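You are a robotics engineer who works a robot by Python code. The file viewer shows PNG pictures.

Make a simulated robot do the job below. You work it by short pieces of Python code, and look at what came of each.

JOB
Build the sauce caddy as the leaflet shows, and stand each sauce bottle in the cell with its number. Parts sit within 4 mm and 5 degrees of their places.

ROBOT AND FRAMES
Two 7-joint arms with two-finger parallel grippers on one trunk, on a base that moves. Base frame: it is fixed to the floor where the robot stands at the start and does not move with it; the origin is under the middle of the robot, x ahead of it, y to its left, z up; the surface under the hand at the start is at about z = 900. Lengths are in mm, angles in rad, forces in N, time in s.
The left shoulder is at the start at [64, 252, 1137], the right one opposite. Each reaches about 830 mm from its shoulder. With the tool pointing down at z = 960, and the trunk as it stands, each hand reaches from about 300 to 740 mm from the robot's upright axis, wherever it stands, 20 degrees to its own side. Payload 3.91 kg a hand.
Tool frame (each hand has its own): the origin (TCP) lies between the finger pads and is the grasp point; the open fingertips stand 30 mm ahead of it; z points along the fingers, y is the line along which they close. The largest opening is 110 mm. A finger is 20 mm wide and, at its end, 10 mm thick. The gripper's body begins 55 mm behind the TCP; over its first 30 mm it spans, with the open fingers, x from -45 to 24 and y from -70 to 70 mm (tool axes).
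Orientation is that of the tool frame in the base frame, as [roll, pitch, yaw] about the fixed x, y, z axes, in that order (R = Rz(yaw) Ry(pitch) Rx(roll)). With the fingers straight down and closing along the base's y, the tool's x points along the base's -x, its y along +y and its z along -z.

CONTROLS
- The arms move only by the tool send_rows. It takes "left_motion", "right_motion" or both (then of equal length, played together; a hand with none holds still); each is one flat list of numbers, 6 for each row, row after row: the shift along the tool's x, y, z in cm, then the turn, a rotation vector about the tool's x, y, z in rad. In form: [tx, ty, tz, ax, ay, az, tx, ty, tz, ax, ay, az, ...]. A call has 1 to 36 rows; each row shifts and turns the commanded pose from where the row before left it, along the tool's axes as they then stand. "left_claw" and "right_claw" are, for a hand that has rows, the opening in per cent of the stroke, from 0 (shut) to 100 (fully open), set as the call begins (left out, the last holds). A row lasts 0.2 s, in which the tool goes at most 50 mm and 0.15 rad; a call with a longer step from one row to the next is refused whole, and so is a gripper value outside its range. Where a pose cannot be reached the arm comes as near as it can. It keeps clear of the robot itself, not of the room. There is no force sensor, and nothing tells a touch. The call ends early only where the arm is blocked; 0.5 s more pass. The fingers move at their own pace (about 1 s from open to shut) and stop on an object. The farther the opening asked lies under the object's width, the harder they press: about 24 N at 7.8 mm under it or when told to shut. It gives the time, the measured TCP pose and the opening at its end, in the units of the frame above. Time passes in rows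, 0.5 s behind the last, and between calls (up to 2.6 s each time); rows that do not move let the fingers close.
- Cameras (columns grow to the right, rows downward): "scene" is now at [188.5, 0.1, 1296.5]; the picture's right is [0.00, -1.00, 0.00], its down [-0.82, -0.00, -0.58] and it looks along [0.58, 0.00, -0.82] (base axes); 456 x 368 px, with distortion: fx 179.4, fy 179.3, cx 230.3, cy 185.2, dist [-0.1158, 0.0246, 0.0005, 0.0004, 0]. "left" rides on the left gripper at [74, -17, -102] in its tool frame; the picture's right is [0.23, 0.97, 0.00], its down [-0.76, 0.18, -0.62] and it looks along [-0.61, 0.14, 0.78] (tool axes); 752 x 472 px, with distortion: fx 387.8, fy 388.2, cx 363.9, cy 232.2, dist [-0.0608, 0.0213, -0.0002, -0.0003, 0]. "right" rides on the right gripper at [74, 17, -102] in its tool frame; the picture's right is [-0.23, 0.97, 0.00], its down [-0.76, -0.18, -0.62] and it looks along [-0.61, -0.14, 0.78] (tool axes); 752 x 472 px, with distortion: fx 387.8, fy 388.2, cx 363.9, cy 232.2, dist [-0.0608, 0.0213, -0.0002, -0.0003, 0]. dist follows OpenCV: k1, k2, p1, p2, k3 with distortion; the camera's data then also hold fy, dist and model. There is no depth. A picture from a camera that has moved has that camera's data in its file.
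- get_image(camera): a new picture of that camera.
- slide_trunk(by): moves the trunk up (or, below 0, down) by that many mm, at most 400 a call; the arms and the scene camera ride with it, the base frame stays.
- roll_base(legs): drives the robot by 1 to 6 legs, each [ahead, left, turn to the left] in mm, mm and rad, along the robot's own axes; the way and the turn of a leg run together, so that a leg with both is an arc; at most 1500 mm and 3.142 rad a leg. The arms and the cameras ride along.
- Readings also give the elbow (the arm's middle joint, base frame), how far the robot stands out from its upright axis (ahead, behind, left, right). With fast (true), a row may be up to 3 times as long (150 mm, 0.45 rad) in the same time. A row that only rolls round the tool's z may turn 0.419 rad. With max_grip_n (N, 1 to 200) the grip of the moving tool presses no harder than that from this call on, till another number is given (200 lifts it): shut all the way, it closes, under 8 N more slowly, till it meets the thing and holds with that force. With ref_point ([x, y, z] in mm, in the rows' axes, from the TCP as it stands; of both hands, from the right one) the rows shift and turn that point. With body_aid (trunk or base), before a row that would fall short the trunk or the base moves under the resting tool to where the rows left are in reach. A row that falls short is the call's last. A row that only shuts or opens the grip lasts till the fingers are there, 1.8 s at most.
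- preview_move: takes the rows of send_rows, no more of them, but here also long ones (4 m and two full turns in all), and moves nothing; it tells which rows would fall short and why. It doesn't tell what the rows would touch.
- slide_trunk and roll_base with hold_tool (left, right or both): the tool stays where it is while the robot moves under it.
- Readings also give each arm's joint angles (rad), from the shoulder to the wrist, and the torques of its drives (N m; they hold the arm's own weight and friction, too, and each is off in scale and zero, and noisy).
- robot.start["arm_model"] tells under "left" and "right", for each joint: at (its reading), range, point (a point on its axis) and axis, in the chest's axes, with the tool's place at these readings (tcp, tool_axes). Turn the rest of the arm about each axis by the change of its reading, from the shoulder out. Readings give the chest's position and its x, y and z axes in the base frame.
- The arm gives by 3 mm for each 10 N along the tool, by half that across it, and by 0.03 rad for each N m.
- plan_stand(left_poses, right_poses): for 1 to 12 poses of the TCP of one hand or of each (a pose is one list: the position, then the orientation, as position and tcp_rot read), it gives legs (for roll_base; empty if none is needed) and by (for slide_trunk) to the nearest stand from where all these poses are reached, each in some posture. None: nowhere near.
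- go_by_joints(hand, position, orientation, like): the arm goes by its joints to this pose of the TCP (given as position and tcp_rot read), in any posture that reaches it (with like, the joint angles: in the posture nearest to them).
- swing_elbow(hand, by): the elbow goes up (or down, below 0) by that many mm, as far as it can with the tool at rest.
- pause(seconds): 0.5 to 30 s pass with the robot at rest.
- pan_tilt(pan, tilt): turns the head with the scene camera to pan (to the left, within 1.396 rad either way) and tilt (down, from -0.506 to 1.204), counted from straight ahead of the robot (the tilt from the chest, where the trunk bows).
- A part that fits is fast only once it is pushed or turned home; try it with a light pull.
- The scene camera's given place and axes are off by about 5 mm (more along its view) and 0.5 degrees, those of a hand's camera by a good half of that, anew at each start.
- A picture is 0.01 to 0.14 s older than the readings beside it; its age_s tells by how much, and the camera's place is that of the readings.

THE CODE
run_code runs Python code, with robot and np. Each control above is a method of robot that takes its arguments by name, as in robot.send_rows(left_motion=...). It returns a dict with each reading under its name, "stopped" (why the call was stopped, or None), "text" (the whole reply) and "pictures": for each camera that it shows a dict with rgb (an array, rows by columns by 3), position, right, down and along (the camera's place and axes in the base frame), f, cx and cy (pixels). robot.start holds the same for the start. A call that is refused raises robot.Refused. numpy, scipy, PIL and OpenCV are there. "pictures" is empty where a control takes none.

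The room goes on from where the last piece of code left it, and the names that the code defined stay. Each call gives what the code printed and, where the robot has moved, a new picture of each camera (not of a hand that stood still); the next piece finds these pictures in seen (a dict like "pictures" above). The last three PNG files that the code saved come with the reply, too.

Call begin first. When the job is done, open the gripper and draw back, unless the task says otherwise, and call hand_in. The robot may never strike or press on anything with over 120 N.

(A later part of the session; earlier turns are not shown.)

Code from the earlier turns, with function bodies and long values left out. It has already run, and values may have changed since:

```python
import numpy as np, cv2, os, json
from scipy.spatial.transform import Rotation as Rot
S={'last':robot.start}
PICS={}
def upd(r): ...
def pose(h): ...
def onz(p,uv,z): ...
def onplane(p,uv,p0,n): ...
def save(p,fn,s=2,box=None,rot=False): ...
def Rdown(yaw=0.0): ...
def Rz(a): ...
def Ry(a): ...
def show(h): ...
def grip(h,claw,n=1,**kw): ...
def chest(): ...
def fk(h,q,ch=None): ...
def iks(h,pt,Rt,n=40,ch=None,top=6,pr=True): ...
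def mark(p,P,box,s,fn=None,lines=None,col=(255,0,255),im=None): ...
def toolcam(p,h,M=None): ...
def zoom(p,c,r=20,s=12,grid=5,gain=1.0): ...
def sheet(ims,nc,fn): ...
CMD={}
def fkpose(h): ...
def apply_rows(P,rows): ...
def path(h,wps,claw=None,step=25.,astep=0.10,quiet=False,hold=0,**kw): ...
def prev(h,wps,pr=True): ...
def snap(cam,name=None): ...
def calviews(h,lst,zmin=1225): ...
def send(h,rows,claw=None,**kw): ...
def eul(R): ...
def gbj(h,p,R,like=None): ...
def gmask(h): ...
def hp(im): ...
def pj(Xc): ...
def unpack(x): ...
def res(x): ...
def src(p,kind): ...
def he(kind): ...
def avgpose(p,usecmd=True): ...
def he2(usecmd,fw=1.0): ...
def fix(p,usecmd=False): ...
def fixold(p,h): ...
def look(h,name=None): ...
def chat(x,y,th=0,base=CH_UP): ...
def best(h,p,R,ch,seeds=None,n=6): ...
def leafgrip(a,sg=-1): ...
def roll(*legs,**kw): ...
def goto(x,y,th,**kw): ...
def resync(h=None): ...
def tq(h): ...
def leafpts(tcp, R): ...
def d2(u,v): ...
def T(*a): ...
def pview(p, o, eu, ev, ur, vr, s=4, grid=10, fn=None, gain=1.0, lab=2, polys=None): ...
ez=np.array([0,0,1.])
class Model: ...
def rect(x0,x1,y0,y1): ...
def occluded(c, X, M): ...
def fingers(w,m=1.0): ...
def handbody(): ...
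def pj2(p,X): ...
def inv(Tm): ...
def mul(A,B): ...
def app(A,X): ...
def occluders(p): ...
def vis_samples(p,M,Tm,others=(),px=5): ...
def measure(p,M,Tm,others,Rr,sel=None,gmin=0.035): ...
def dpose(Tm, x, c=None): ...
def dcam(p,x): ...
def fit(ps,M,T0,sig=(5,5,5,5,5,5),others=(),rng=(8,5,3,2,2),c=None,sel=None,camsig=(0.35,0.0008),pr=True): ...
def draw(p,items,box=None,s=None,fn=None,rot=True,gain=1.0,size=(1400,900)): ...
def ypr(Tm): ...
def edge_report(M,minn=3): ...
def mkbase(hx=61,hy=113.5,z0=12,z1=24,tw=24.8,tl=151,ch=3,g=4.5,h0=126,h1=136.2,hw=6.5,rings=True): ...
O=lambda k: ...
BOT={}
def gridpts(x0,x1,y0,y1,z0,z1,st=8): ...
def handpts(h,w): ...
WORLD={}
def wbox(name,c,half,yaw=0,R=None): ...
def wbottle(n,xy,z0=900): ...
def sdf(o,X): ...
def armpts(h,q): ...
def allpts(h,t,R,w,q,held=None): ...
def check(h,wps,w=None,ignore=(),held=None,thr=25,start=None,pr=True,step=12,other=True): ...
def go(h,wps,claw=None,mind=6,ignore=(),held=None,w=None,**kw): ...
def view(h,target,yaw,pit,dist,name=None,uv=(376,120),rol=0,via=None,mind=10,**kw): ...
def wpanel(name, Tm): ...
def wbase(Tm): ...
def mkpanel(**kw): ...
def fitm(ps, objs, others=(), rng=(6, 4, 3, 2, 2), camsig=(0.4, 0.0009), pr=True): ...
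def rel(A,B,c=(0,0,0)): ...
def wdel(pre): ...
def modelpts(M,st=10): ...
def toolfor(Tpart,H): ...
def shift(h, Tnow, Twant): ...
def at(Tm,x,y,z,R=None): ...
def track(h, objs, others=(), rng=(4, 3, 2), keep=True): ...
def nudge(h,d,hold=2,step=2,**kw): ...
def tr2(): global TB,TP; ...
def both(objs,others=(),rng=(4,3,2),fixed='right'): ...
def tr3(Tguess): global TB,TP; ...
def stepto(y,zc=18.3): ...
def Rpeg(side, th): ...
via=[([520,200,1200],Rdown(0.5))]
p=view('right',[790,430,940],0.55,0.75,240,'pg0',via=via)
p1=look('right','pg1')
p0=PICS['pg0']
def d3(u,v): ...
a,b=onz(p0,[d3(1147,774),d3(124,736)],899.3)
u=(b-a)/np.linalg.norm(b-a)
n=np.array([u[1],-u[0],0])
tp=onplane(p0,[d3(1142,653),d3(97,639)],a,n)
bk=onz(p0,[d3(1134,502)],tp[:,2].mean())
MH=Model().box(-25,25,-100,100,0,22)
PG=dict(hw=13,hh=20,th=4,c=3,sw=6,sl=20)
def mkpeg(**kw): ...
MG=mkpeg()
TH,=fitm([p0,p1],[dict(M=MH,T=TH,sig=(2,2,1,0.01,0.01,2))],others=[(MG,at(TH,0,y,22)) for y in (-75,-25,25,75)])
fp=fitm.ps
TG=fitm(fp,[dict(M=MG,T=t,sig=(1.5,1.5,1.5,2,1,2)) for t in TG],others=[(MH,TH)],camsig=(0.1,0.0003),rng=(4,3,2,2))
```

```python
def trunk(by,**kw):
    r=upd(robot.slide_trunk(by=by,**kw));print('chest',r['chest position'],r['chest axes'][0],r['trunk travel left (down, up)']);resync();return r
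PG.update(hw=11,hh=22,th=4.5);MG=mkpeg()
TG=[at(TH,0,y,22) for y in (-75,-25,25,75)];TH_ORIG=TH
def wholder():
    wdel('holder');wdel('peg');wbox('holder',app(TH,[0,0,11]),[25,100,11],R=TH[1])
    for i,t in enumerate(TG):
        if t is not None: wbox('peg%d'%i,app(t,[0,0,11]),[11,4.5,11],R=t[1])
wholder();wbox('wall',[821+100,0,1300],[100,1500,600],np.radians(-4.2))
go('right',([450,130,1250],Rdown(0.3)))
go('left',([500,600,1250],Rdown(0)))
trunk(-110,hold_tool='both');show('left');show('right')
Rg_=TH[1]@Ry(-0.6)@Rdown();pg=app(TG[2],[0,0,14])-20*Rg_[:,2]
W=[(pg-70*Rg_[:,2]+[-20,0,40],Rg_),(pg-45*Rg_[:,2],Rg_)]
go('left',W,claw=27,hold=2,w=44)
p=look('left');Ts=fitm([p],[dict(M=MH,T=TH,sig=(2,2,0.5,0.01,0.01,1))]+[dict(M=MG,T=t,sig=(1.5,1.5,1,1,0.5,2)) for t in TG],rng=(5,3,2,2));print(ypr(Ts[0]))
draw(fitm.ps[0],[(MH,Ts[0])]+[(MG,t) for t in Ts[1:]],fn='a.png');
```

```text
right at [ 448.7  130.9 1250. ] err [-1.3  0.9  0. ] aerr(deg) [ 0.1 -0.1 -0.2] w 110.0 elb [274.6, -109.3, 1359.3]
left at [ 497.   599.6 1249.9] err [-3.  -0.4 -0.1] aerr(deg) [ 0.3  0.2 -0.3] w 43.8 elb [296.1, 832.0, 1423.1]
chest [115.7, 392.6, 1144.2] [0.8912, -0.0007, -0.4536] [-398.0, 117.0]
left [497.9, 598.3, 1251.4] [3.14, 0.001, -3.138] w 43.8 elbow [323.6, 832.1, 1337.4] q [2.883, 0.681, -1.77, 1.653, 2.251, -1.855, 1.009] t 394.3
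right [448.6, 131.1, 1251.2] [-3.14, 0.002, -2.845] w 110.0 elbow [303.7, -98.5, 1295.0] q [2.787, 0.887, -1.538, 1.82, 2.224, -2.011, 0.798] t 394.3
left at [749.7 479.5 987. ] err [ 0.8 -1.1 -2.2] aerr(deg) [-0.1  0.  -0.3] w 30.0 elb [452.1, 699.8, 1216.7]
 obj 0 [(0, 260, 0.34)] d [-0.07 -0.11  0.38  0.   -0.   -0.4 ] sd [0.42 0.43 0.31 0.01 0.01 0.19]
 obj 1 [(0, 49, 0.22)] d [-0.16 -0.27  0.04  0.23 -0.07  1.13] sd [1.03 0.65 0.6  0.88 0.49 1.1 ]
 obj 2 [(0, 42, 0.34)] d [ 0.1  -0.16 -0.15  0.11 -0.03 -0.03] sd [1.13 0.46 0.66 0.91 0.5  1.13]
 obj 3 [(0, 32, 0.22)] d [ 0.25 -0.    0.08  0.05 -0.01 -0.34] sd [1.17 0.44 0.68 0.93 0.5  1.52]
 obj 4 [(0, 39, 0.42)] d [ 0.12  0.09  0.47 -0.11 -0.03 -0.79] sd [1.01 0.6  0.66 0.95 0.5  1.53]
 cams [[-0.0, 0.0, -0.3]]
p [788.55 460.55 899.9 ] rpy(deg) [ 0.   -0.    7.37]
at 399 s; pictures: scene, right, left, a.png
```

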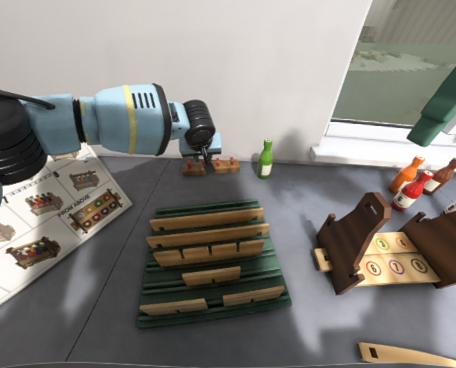

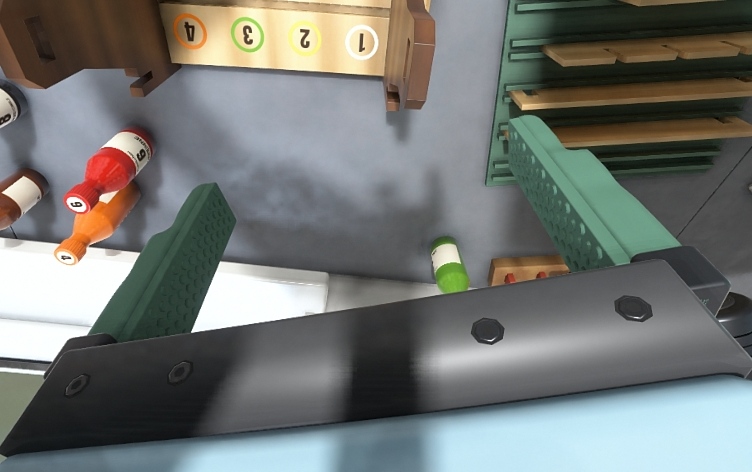

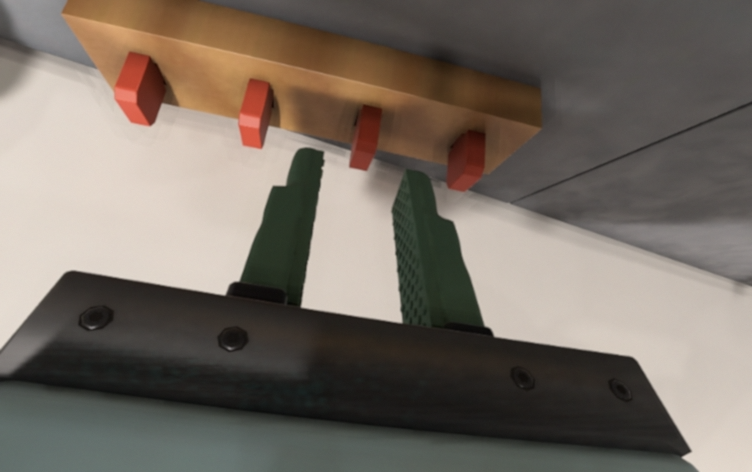

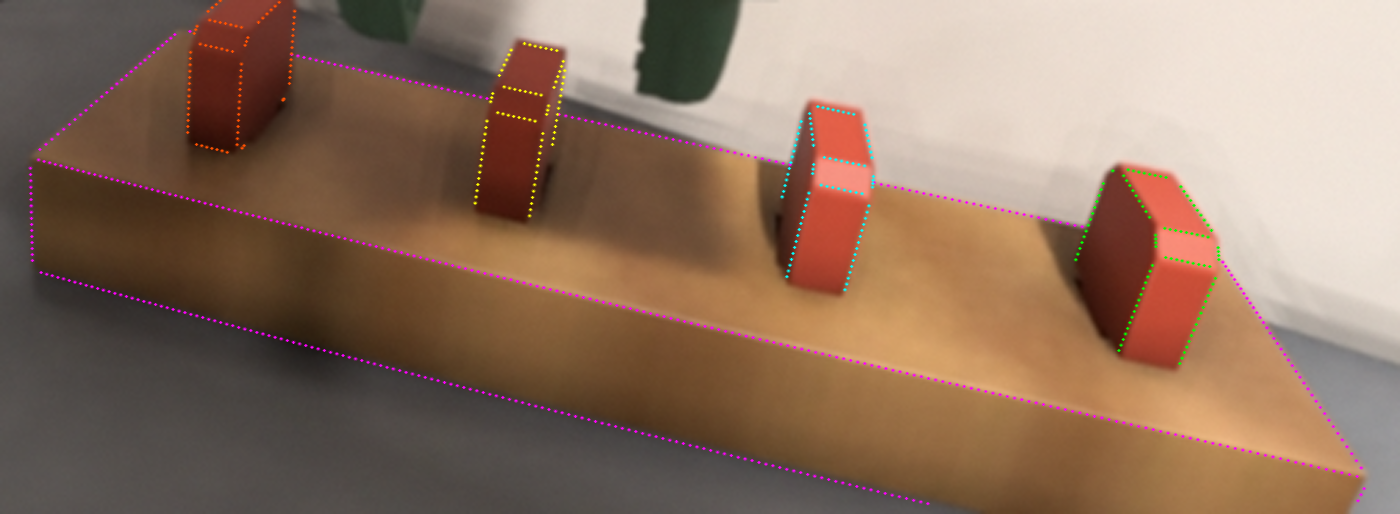

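```python
pg=app(TG[2],[0,0,18])-20*Rg_[:,2]
go('left',(pg,Rg_),ignore=[('finger','peg'),('finger','holder')],step=8,hold=2)
t0=tq('left');grip('left',0,4);t1=tq('left');pa=look('left')
nudge('left',TH[1]@[-4,0,0],step=1.5);t2=tq('left');pb=look('left');print(t0,t1,t2,sep='\n')
for p in (pa,pb):
    Tt,=fitm([p],[dict(M=MH,T=TH,sig=(4,2,0.5,0.5,0.5,1))],others=[(MG,t) for t in TG],rng=(8,5,3,2),pr=False);print(ypr(Tt))
```

```text
left at [774.7 483.1 953.4] err [ 0.6 -0.9 -2.6] aerr(deg) [-0.1  0.  -0.3] w 30.0 elb [462.0, 684.4, 1192.8]
left w 8.6
[19.33  0.64  6.88 -3.53 -0.36  0.22 -0.12]
[19.97  1.42  6.89 -3.22 -0.44  0.18 -0.06]
[19.77  1.27  6.86 -3.28 -0.28  0.06 -0.13]
p [789.37 460.05 899.76] rpy(deg) [-0.   -0.18  7.38]
p [787.45 460.38 899.75] rpy(deg) [-0.25 -0.16  8.24]
at 403 s; pictures: scene, left
```

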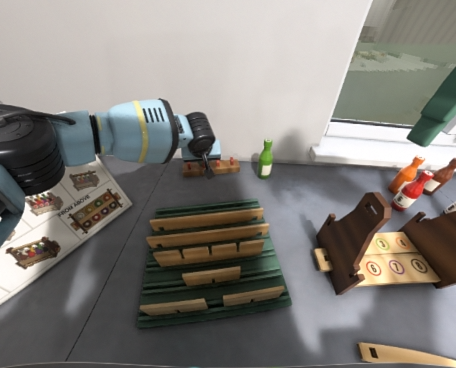

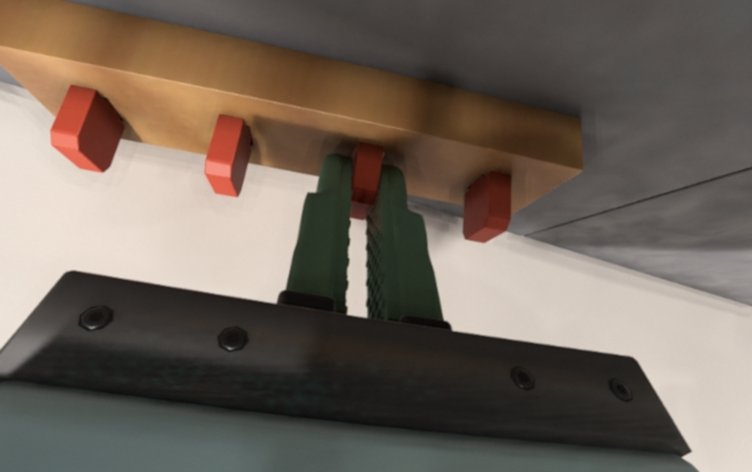

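```python
TH=Tt
for k in range(4):
    nudge('left',[-20,0,0],step=4);p=look('left')
    c=app(TH,[0,25,0]);best_=None
    for dy in (0,2,4,6):
        Tc=dpose((TH[0]+[-20,0,0],TH[1]),[0,0,0,0,0,np.radians(dy)*100],[0,25,0])
        Tt,=fitm([p],[dict(M=MH,T=Tc,sig=(2,2,0.5,0.5,0.5,3))],others=[(MG,at(Tc,0,y,22)) for y in (-75,-25,25,75)],rng=(8,5,3,2),pr=False)
        sc=sum((np.abs(r)<0.6).sum() for r in fitm.rs)
        if best_ is None or sc>best_[0]: best_=(sc,Tt)
    TH=best_[1];print(best_[0],ypr(TH),tq('left')[4:])
draw(p,[(MH,TH)]+[(MG,at(TH,0,y,22)) for y in (-75,-25,25,75)],fn='a.png');
```

```text
253 p [770.36 463.09 899.33] rpy(deg) [-0.11 -0.47 17.24] [-0.39 -0.01 -0.06]
216 p [750.5  461.5  899.37] rpy(deg) [-0.37 -0.42 18.95] [-0.31  0.03 -0.15]
224 p [729.83 459.43 899.6 ] rpy(deg) [-0.42 -0.34 18.84] [ 0.23  0.02 -0.16]
218 p [709.63 459.8  899.53] rpy(deg) [-0.41 -0.3  19.27] [-0.26  0.05 -0.19]
at 409 s; pictures: scene, left, a.png
```

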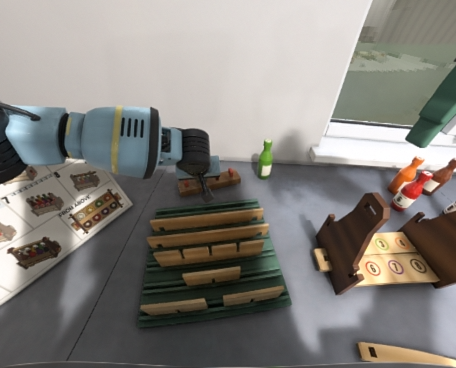

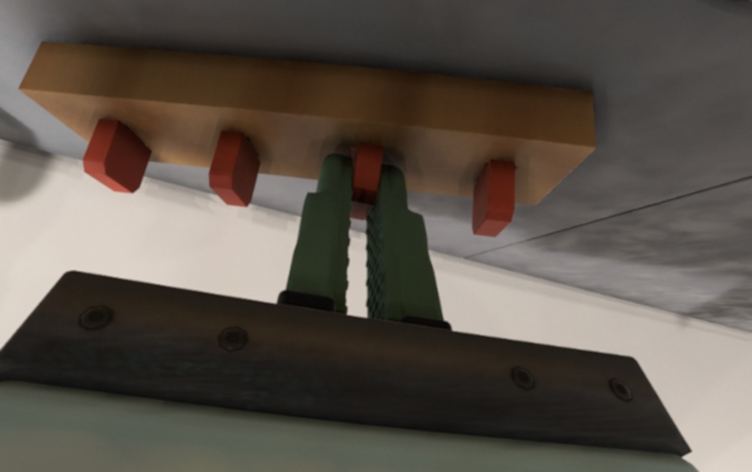

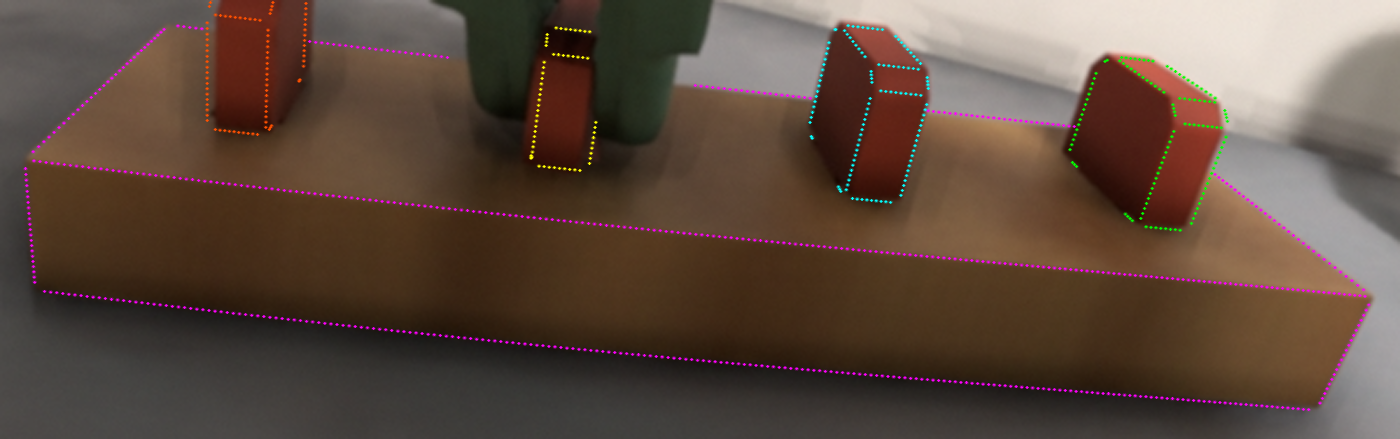

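```python
def turn_about(h,c,a):
    return (np.array(c)+Rz(a)@(CMD[h][0]-c),Rz(a)@CMD[h][1])
c=app(TH,[0,25,22]);wdel('holder');wdel('peg')
W=[turn_about('left',c,np.radians(-a)) for a in (6,12,19)]
go('left',W,step=3,astep=0.03)
go('left',[turn_about('left',c,np.radians(a)) for a in (5,10)],step=3,astep=0.03)
grip('left',27,2)
R_=CMD['left'][1];go('left',(CMD['left'][0]-45*R_[:,2]+[0,0,10],R_),step=8,hold=2)
def fit_holder(ps,T0,yaws=(-4,0,4),c=(0,25,0),have=(0,1,2,3)):
    b=None;ys=(-75,-25,25,75)
    for dy in yaws:
        Tc=dpose(T0,[0,0,0,0,0,np.radians(dy)*100],c)
        Tt,=fitm(ps,[dict(M=MH,T=Tc,sig=(3,3,0.5,0.01,0.01,3))],others=[(MG,at(Tc,0,ys[i],22)) for i in have],rng=(10,6,3,2),pr=False)
        sc=sum((np.abs(r)<0.6).sum() for r in fitm.rs)
        if b is None or sc>b[0]: b=(sc,Tt,fitm.ps)
    Tt=b[1];G=fitm(b[2],[dict(M=MG,T=at(Tt,0,ys[i],22),sig=(0.7,0.7,0.2,2,0.5,6)) for i in have],others=[(MH,Tt)],camsig=(0.05,0.0002),rng=(4,3,2,2),pr=False)
    out=[None]*4
    for i,g in zip(have,G): out[i]=g;print(i,rel(Tt,g))
    print(b[0],ypr(Tt));return Tt,out
p=look('left');TH,TG=fit_holder([p],(np.array([c[0],c[1]-25,899.5]),np.eye(3)));wholder()
draw(fitm.ps[0],[(MH,TH)]+[(MG,t) for t in TG],fn='a.png');
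```

```text
left at [689.6 485.4 952.6] err [-1.1 -1.6 -3.4] aerr(deg) [-0.1 -0.3  0.1] w 8.6 elb [437.6, 759.0, 1213.1]
left at [688.8 485.4 953.6] err [-1.5  0.2 -2.4] aerr(deg) [ 0.  -0.1 -0.4] w 8.6 elb [441.3, 740.3, 1220.8]
left w 29.8
left at [ 665.3  485.6 1000. ] err [ 0.4 -0.2 -3.2] aerr(deg) [ 0.  -0.1 -0.4] w 29.8 elb [426.9, 753.7, 1249.8]
0 pt [  0.56 -74.14  22.  ] rot(deg) [-0.09 -0.01  0.74]
1 pt [  0.46 -24.69  22.03] rot(deg) [-0.27  0.01 -0.01]
2 pt [-0.4  24.88 21.96] rot(deg) [ 0.3  -0.04 -0.88]
3 pt [-3.000e-02  7.463e+01  2.198e+01] rot(deg) [-0.1  -0.02 -0.75]
189 p [702.39 459.34 899.22] rpy(deg) [0.   0.   0.72]
at 417 s; pictures: scene, left, a.png
```

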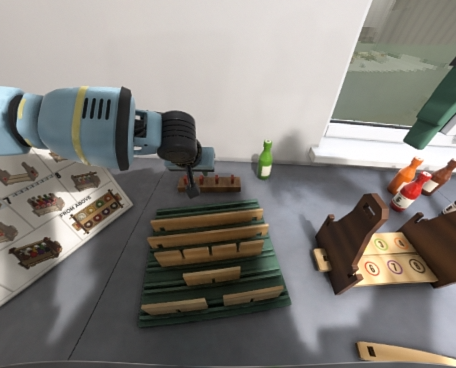

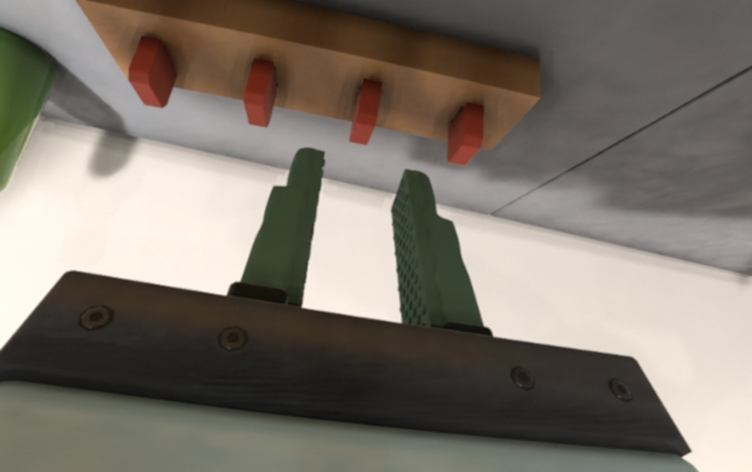

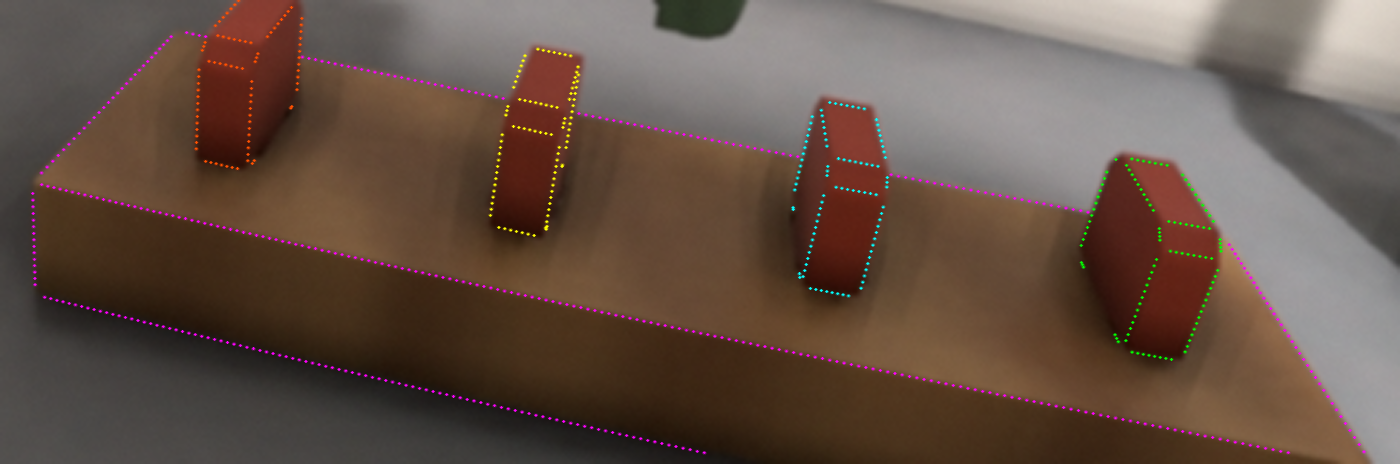

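```python
def recal(h,g=0.35):
    a=pose(h);b=fkpose(h);m=0.6*a[0]+0.4*b[0];Rm=Rot.from_matrix([a[1],b[1]]).mean().as_matrix()
    CMD[h]=(CMD[h][0]+g*(m-CMD[h][0]),Rot.from_rotvec(0.5*g*Rot.from_matrix(Rm@CMD[h][1].T).as_rotvec()).as_matrix()@CMD[h][1])
_go=go
def go(h,wps,rc=True,**kw):
    r=_go(h,wps,**kw)
    if rc: recal(h)
    return r
recal('left',0.7)
go('left',([600,560,1120],Rz(-0.3)@Ry(-0.3)@Rdown()))
ims=[]
for k,n in (('pn4',6),('pn0',3),('rk4',3)):
    p=PICS[k];c=np.array([BOT[n][0],BOT[n][1],899.3]);d=c-p['position'];d[2]=0;d/=np.linalg.norm(d)
    ims.append(pview(p,c,[d[1],-d[0],0],ez,(-40,40),(-10,155),6,5,gain=1.2))
sheet(ims,3,'a.png')
```

```text
left at [ 598.1  559.3 1120.5] err [-1.9 -0.7  0.5] aerr(deg) [-0.3 -0.1 -0.1] w 29.8 elb [365.6, 829.8, 1288.4]
at 419 s; pictures: scene, left, a.png
```

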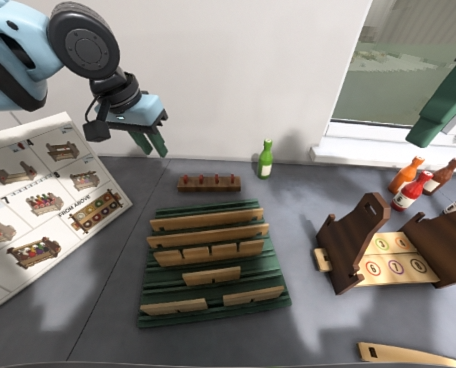

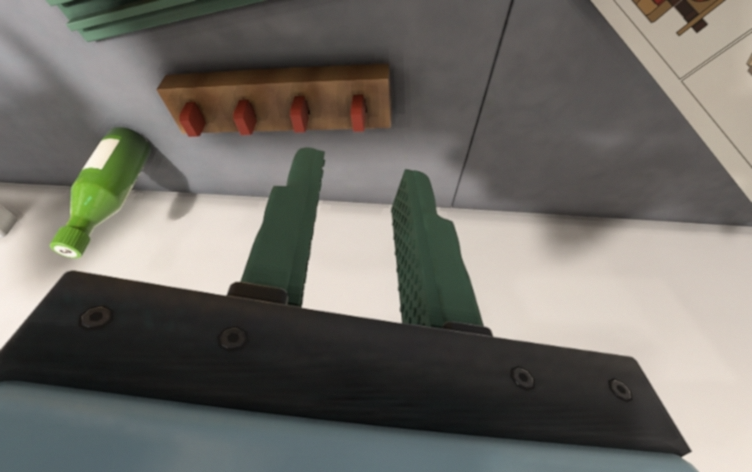

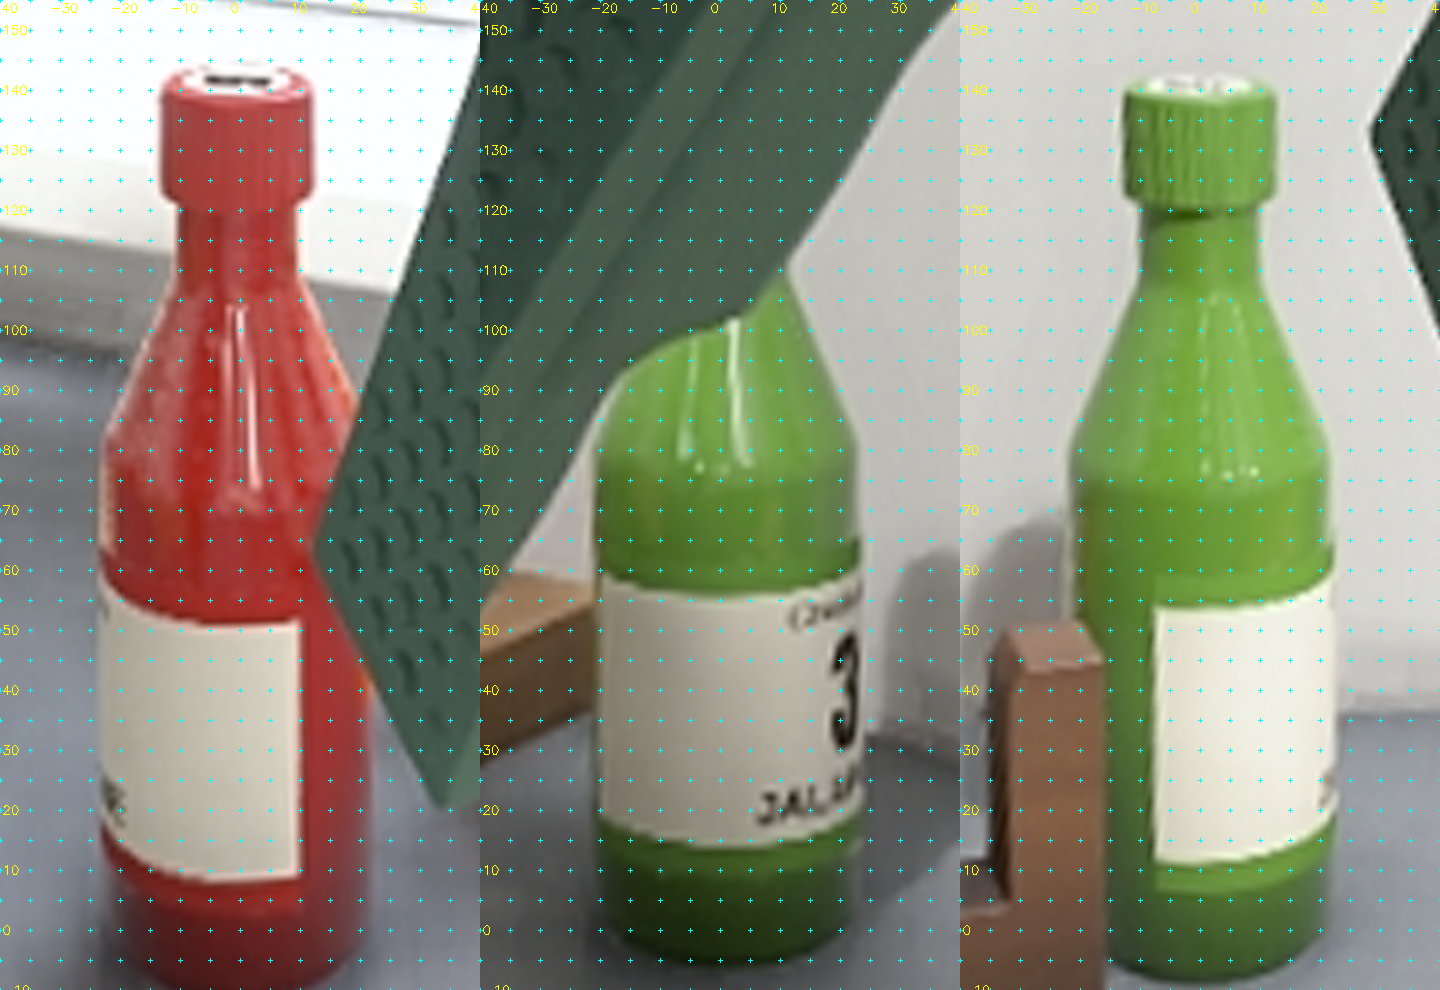

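```python
PROF=[(21.5,2),(22,4),(22,80),(9.6,109),(9.6,122),(12.7,122),(12.7,140),(11.8,141)]
def mkbottle(cam_local=None,occ=True):
    M=Model();a=np.arange(12)*np.pi/6
    if occ:
        pr=[(21.3,0),(21.3,79),(9,108),(9,122.3),(12.1,122.3),(12.1,140.5)]
        for (r0,z0),(r1,z1) in zip(pr[:-1],pr[1:]):
            for i in range(12):
                b,c=a[i],a[(i+1)%12];M.face([[(r0*np.cos(b),r0*np.sin(b),z0),(r0*np.cos(c),r0*np.sin(c),z0),(r1*np.cos(c),r1*np.sin(c),z1),(r1*np.cos(b),r1*np.sin(b),z1)]],False)
        M.face([[(12.1*np.cos(b),12.1*np.sin(b),140.5) for b in a]],False)
    if cam_local is not None:
        c=cam_local;D=np.hypot(c[0],c[1]);ph=np.arctan2(c[1],c[0])
        for (r0,z0),(r1,z1) in (((22,5),(22,79)),((21.5,81),(10.3,107.5)),((12.7,123),(12.7,139.5))):
            k=(r1-r0)/(z1-z0);v=(r0+k*(c[2]-z0))/D
            if abs(v)<1:
                for s in (-1,1):
                    b=ph+s*np.arccos(v);M.E.append((np.array([r0*np.cos(b),r0*np.sin(b),z0]),np.array([r1*np.cos(b),r1*np.sin(b),z1])))
        for r,z,far in ((12.6,140.6,True),(21.9,1.5,False),(9.7,141,None)):
            b=ph+np.arange(17)*np.pi/8;P=np.c_[r*np.cos(b),r*np.sin(b),np.full(17,z)]
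            for i in range(16):
                f=np.cos(b[i]+np.pi/16-ph)<0
                if far is None or f==far: M.E.append((P[i],P[i+1]))
    return M
MBO=mkbottle()
def fit_bottle(p,T0,sig=(4,4,0.5,0.01,0.01,0.001),others=(),rng=(10,6,4,2),c=None):
    Tm=T0
    for it in range(2):
        M=mkbottle(app(inv(Tm),p['position']))
        Tm,=fitm([p],[dict(M=M,T=Tm,sig=sig,c=c)],others,rng if it==0 else (3,2),camsig=(0.01,1e-5),pr=False)
    r=np.concatenate(fitm.rs);fit_bottle.M=M;fit_bottle.q=(len(r),round(float(np.median(np.abs(r))),2));return Tm
def Tbot(n): return (np.array([BOT[n][0],BOT[n][1],899.4]),np.eye(3))
Rb=Rz(0.15)@Ry(-0.45)@Rdown();pg=Tbot(3)[0]+[0,0,131]-16*Rb[:,2]
go('right',[([560,200,1200],Rb),(pg-70*Rb[:,2],Rb)],claw=50,hold=2,w=110,mind=12)
p=look('right');Tb=fit_bottle(p,Tbot(3));print(ypr(Tb),fit_bottle.q);draw(p,[(fit_bottle.M,Tb)],fn='a.png');
```

```text
right at [ 715.4  273.  1107.4] err [-0.6  0.7 -0.4] aerr(deg) [-0.1  0.3  0.3] w 54.5 elb [427.5, 33.0, 1242.4]
p [754.2  277.08 899.71] rpy(deg) [ 0.  0. -0.] (62, 0.32)
at 422 s; pictures: scene, right, a.png
```

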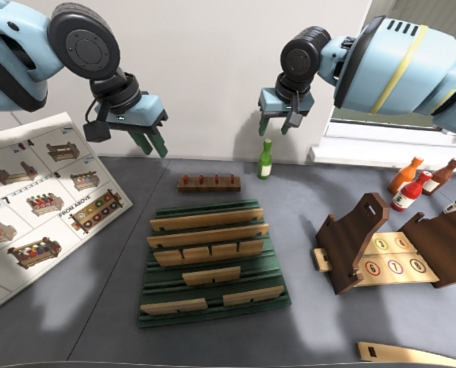

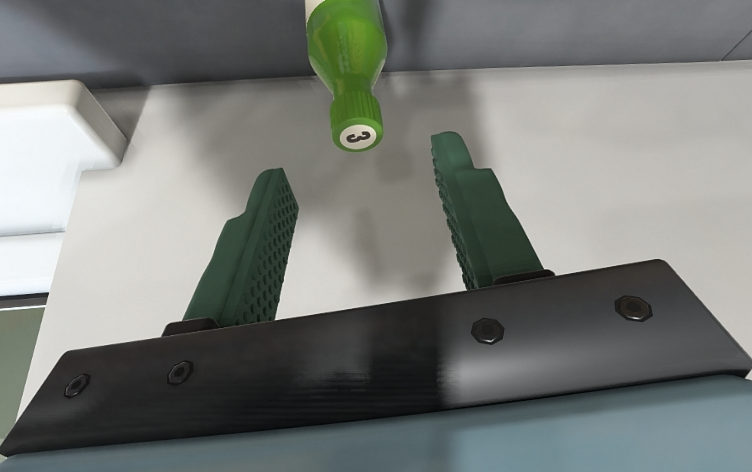

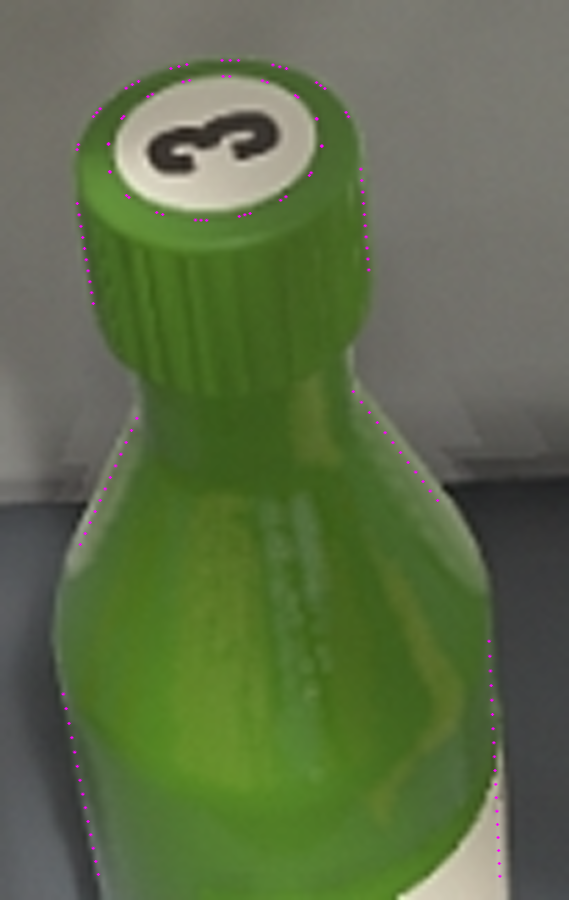

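```python
_mkb=mkbottle
def mkbottle(cam_local=None,occ=True):
    M=_mkb(cam_local,occ)
    M.E=[(a*[9/9.7,9/9.7,1],b*[9/9.7,9/9.7,1]) if a[2]==141 else (a,b) for a,b in M.E];return M
BOT[3]=Tb[0].copy();pg=Tbot(3)[0]+[0,0,131]-16*Rb[:,2]
go('right',(pg,Rb),ignore=[('finger','bot3')],step=10,hold=2,mind=10)
t0=tq('right');grip('right',0,4);zg=CMD['right'][0][2];off=CMD['right'][0]-Tbot(3)[0];WORLD.pop('bot3')
nudge('right',[0,0,30],step=8);print(t0,tq('right'))
dst=np.array([672,60,899.4])
hb=(np.array([[22*np.cos(a),22*np.sin(a),z] for a in np.arange(8)*np.pi/4 for z in (0,40,80)])-off)@Rb
go('right',[(dst+off+[20,100,30],Rb),(dst+off+[0,0,30],Rb)],held=hb,step=15,mind=12)
p=look('right');Tb=fit_bottle(p,(CMD['right'][0]-off,np.eye(3)),(1,1,2,2,2,0.001),c=[0,0,131],rng=(5,3,2));print(ypr(Tb),fit_bottle.q,(CMD['right'][0]-off))
for dz in (3,0,-1):
    path('right',[(dst+off+[0,0,dz],Rb)],step=6,hold=2,quiet=True);print(dz,tq('right'))
```

```text
right at [ 747.6  278.  1042.6] err [ 0.3  2.  -2.2] aerr(deg) [-0.1  0.3  0.3] w 54.5 elb [446.5, 49.4, 1209.7]
right w 25.0
[21.21  1.28  8.34 -2.93 -0.23  0.32  0.04] [ 2.105e+01  1.480e+00  8.560e+00 -3.110e+00 -3.100e-01  5.100e-01
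 -1.000e-02]
right at [ 665.4   60.8 1071.5] err [ 0.1  1.3 -2.6] aerr(deg) [-0.2  0.2 -0.1] w 25.0 elb [328.8, -119.9, 1200.3]
p [673.26  59.8  928.51] rpy(deg) [-0.7  -0.49  0.  ] (84, 0.37) [672.02596991  60.40032475 928.5999197 ]
3 [16.18 -2.43 10.3  -3.25 -0.25  0.5  -0.03]
0 [16.6  -2.16  9.71 -2.67 -0.19  0.5  -0.02]
-1 [16.   -1.9   9.71 -1.96 -0.15  0.51  0.03]
at 433 s; pictures: scene, right
```

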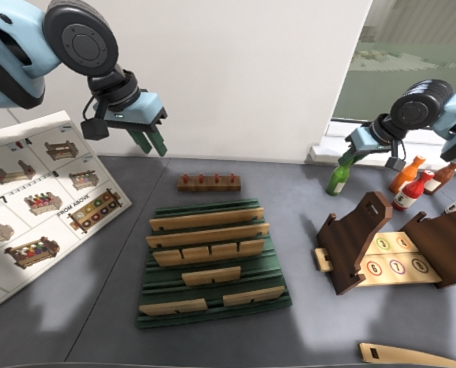

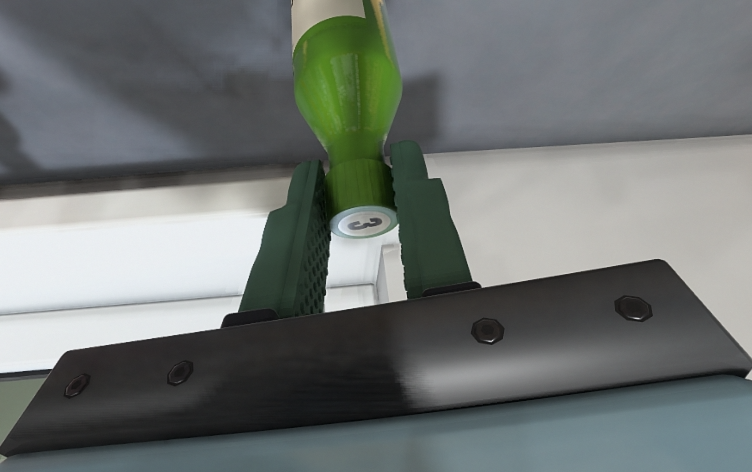

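```python
path('right',[(dst+off+[0,0,-2],Rb)],step=6,hold=2,quiet=True);print(tq('right'))
grip('right',27,2);grip('right',50,2);print(tq('right'))
path('right',[(CMD['right'][0]-60*Rb[:,2],Rb)],step=10,hold=2,quiet=True)
p=look('right');Tb=fit_bottle(p,(dst,np.eye(3)));BOT[3]=Tb[0].copy();wbottle(3,BOT[3]);print(ypr(Tb),fit_bottle.q)
# peg grip: finger's leading corner 1 mm short of the peg's far face
TH_=0.8
def peggrip(side,th=TH_,zc=13.5):
    R=Rpeg(side,th);corner=np.array([0,-side*3.3,zc]);return corner-R@np.array([10,0,30.]),R
for h,sd,i in (('right',-1,0),('left',1,3)):
    Tg=mul(TG[i],peggrip(sd))
    for stand in ((69,395,0),(72,440,0)):
        c,C=chest();ch=(c+[stand[0]-69,stand[1]-395,0],C)
        mg,q=best(h,Tg[0],Tg[1],ch,[[2.2,0.6,-1.7,1.2,2.0,-1.0,0.0+a] for a in (-2,2)]+[[2.2,0.6,-1.7,1.2,-1.1,1.0,a] for a in (-2,0,2)])
        if q is None: print(h,stand,'none');continue
        _,_,pts,_=fk(h,q,ch);P=allpts(h,Tg[0],Tg[1],36,None)
        print(h,stand,round(mg,2),q.round(2),pts[3].round(),sorted([(round(float(sdf(o,X).min()-r),1),k,n) for k,(X,r) in P.items() for n,o in WORLD.items()])[:5])
show('left');show('right')
```

```text
[14.81 -1.71  7.92 -1.33  0.12  0.3  -0.04]
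right w 29.7
right w 54.8
[15.45 -2.29  9.55 -2.26 -0.14  0.33 -0.09]
p [672.16  59.85 899.87] rpy(deg) [-0. -0. -0.] (61, 0.52)
right (69, 395, 0) 0.77 [ 1.93  0.37 -1.49  1.07 -1.    1.09 -1.08] [ 454.   49. 1092.] [(-0.8, 'finger', 'holder'), (7.9, 'finger', 'peg0'), (20.4, 'finger', 'table'), (37.0, 'finger', 'rack'), (42.2, 'finger', 'peg1')]
right (72, 440, 0) 0.87 [ 1.92  0.47 -1.48  1.13 -0.98  1.12 -1.12] [ 445.   62. 1092.] [(-0.8, 'finger', 'holder'), (7.9, 'finger', 'peg0'), (20.4, 'finger', 'table'), (37.0, 'finger', 'rack'), (42.2, 'finger', 'peg1')]
left (69, 395, 0) 0.84 [ 2.05  0.63 -1.73  1.14 -0.73  1.11 -1.31] [ 421.  818. 1123.] [(-0.9, 'finger', 'holder'), (7.9, 'finger', 'peg3'), (20.3, 'finger', 'table'), (26.3, 'wrist', 'leaflet'), (42.8, 'finger', 'peg2')]
left (72, 440, 0) 0.88 [ 1.92  0.57 -1.48  1.18 -0.97  1.13 -1.14] [ 432.  845. 1092.] [(-0.9, 'finger', 'holder'), (7.9, 'finger', 'peg3'), (20.3, 'finger', 'table'), (26.3, 'wrist', 'leaflet'), (42.8, 'finger', 'peg2')]
left [598.5, 560.8, 1120.6] [-3.137, 0.304, 2.842] w 29.8 elbow [369.6, 825.7, 1282.9] q [2.669, 0.67, -1.861, 1.78, 1.854, -1.36, 0.763] t 437.8
right [640.7, 54.8, 1095.3] [3.141, 0.447, -2.992] w 54.8 elbow [311.9, -133.1, 1205.1] q [2.48, 1.044, -1.724, 1.749, 1.585, -1.368, 0.565] t 437.8
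at 438 s; pictures: scene, right
```

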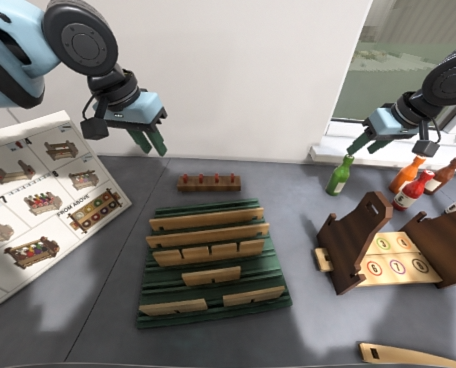

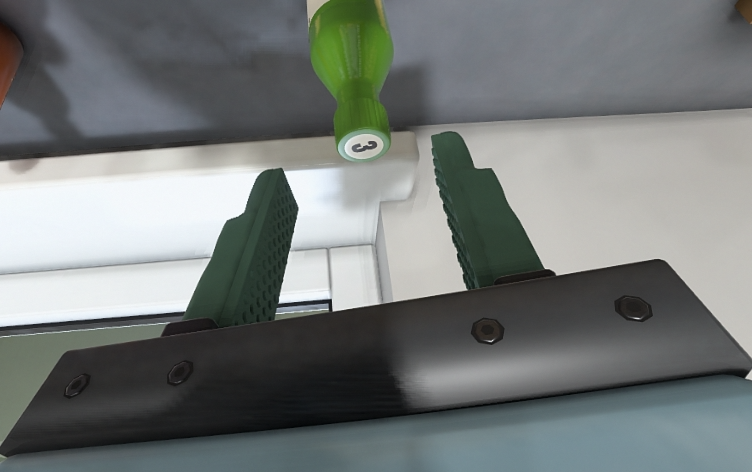

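```python
def peggrip(side,th=TH_,zc=16.8):
    R=Rpeg(side,th);corner=np.array([0,-side*3.3,zc]);return corner-R@np.array([10,0,30.]),R
def armclear(h,ignore=()):
    P=armpts(h,S['last'][h+'_joint angles'])
    print(h,'arm clearance',sorted([(round(float(sdf(o,X).min()-r)),k,n) for k,(X,r) in P.items() for n,o in WORLD.items()])[:3])
go('left',([520,640,1200],Rz(-0.3)@Ry(-0.1)@Rdown()))
Tg=mul(TG[0],peggrip(-1))
go('right',[([620,130,1170],Rdown(-0.3)),([640,260,1130],Rdown(-1.2)),(Tg[0]+[-15,-10,130],Tg[1])],claw=33,mind=15);armclear('right')
go('right',(Tg[0]+[0,-15,60],Tg[1]),mind=15,hold=2);armclear('right');show('right')
p=look('right');TH,TG=fit_holder([p],TH,(0,));wholder();draw(fitm.ps[0],[(MG,t) for t in TG]+[(MH,TH)],(250,0,500,230),4,'a.png');
```

```text
left at [ 519.7  638.6 1200.7] err [-0.3 -1.4  0.7] aerr(deg) [-0.2 -0.  -0.3] w 29.8 elb [326.3, 873.4, 1280.4]
right at [ 689.3  348.5 1082.2] err [-0.2 -1.6  0.4] aerr(deg) [ 0.2 -0.   0.2] w 35.8 elb [444.3, 30.3, 1182.1]
right arm clearance [(60, 'fore2', 'PR_4'), (61, 'fore2', 'PL_4'), (68, 'upper', 'PL_4')]
right at [ 705.3  343.9 1011.5] err [ 0.8 -1.2 -0.3] aerr(deg) [ 0.2 -0.1  0.2] w 35.8 elb [450.3, 34.7, 1141.4]
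right arm clearance [(43, 'fore2', 'PL_4'), (50, 'fore2', 'PR_4'), (56, 'upper', 'PL_4')]
right [705.3, 343.9, 1011.5] [3.138, -0.801, 1.602] w 35.8 elbow [450.3, 34.7, 1141.4] q [2.082, 0.407, -1.595, 1.091, 2.288, -1.122, 2.065] t 446.4
0 pt [-1.000e-02 -7.427e+01  2.202e+01] rot(deg) [-0.67 -0.    0.68]
1 pt [  0.17 -24.66  22.01] rot(deg) [-0.2  -0.    0.12]
2 pt [-0.12 25.01 22.  ] rot(deg) [-0.05  0.   -0.87]
3 pt [ 0. 75. 22.] rot(deg) [0. 0. 0.]
100 p [701.36 458.27 899.76] rpy(deg) [0.   0.   0.75]
at 446 s; pictures: scene, right, left, a.png
```

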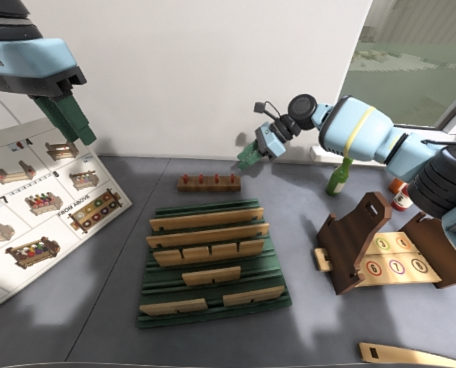

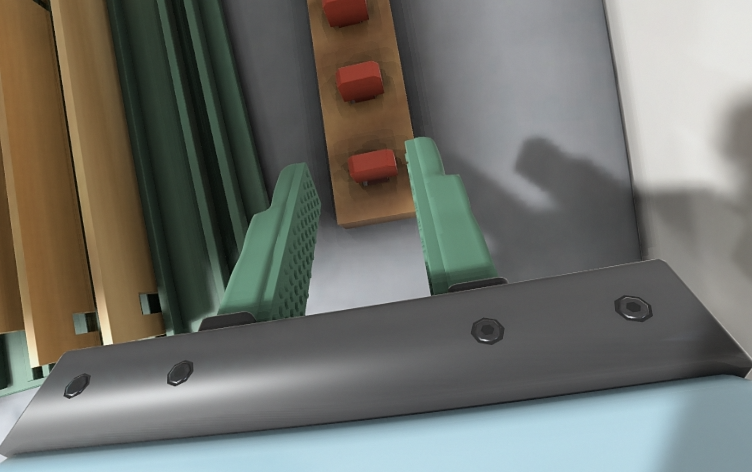

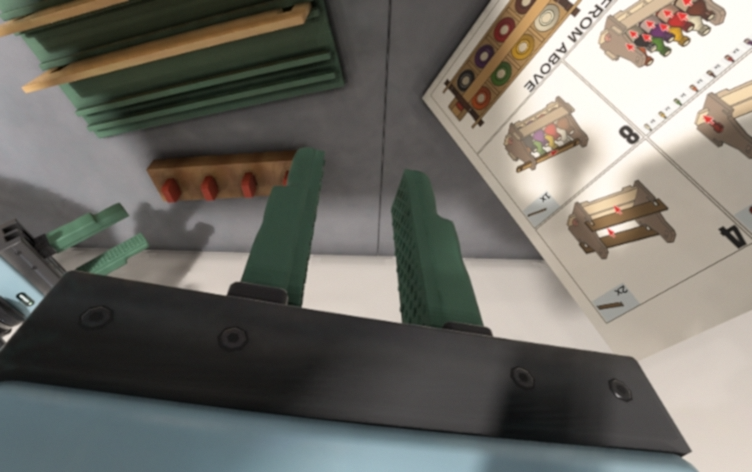

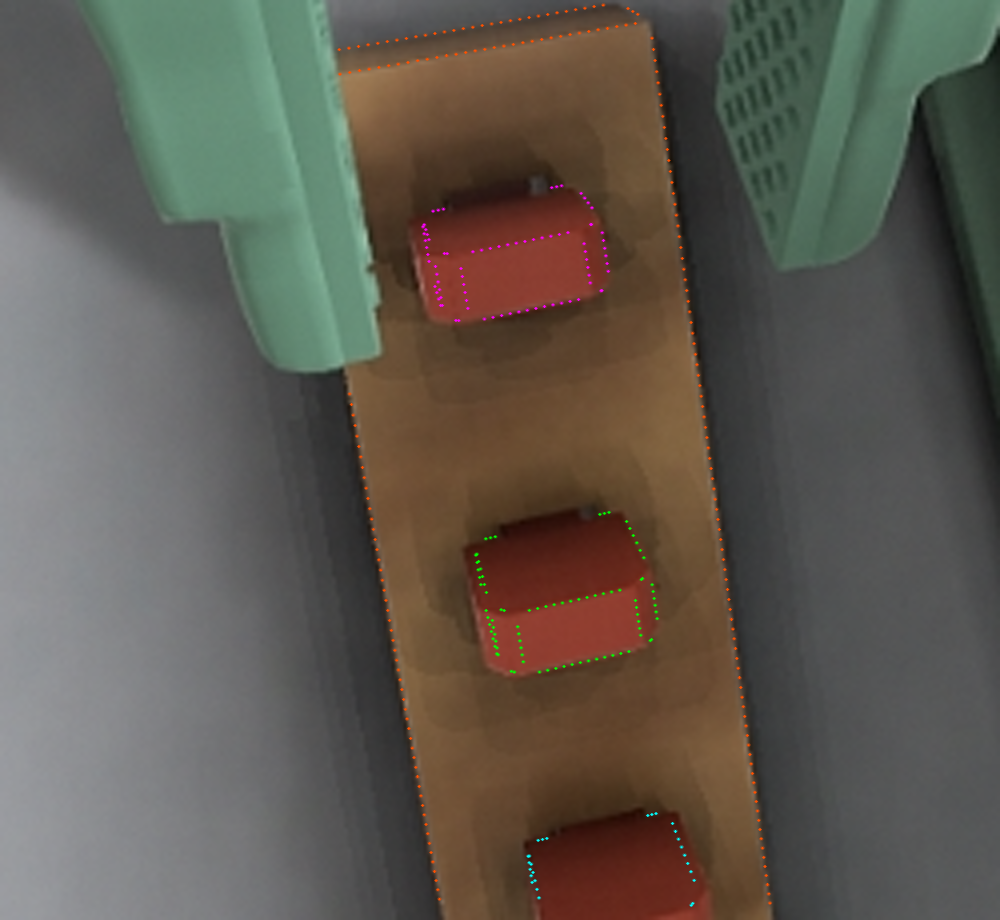

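```python
def elbow(h,by):
    r=upd(robot.swing_elbow(hand=h,by=by));print(r[h+'_elbow'],r[h+'_joint angles']);return r
elbow('right',90);armclear('right')
PG.update(hw=12,th=4.6);MG=mkpeg()
Tg=mul(at(TH,0,-74.5,22),peggrip(-1))
go('right',(Tg[0]+[0,-8,25],Tg[1]),mind=5,ignore=[('finger','peg')],hold=2,step=10);armclear('right')
p=look('right');TH,TG=fit_holder([p],TH,(0,));wholder();draw(fitm.ps[0],[(MG,t) for t in TG]+[(MH,TH)],(250,0,500,230),4,'a.png');
```

```text
[447.6, 55.5, 1209.2] [2.342, 0.333, -2.135, 1.091, 2.855, -0.974, 1.799]
right arm clearance [(54, 'fore2', 'PL_4'), (63, 'upper', 'PL_4'), (88, 'fore', 'PL_4')]
right at [702.8 352.6 977.6] err [0.1 2.  0.3] aerr(deg) [-0.1  0.2  0. ] w 35.8 elb [448.5, 51.7, 1181.0]
right arm clearance [(39, 'fore2', 'PL_4'), (53, 'upper', 'PL_4'), (70, 'fore2', 'PL_3')]
0 pt [  0.87 -74.35  22.  ] rot(deg) [-0.49  0.04  0.34]
1 pt [  0.84 -24.74  21.98] rot(deg) [-0.1   0.04 -0.42]
2 pt [ 0. 25. 22.] rot(deg) [0. 0. 0.]
3 pt [ 0. 75. 22.] rot(deg) [0. 0. 0.]
101 p [701.51 459.4  899.89] rpy(deg) [-0.    0.    0.82]
at 450 s; pictures: scene, right, a.png
```

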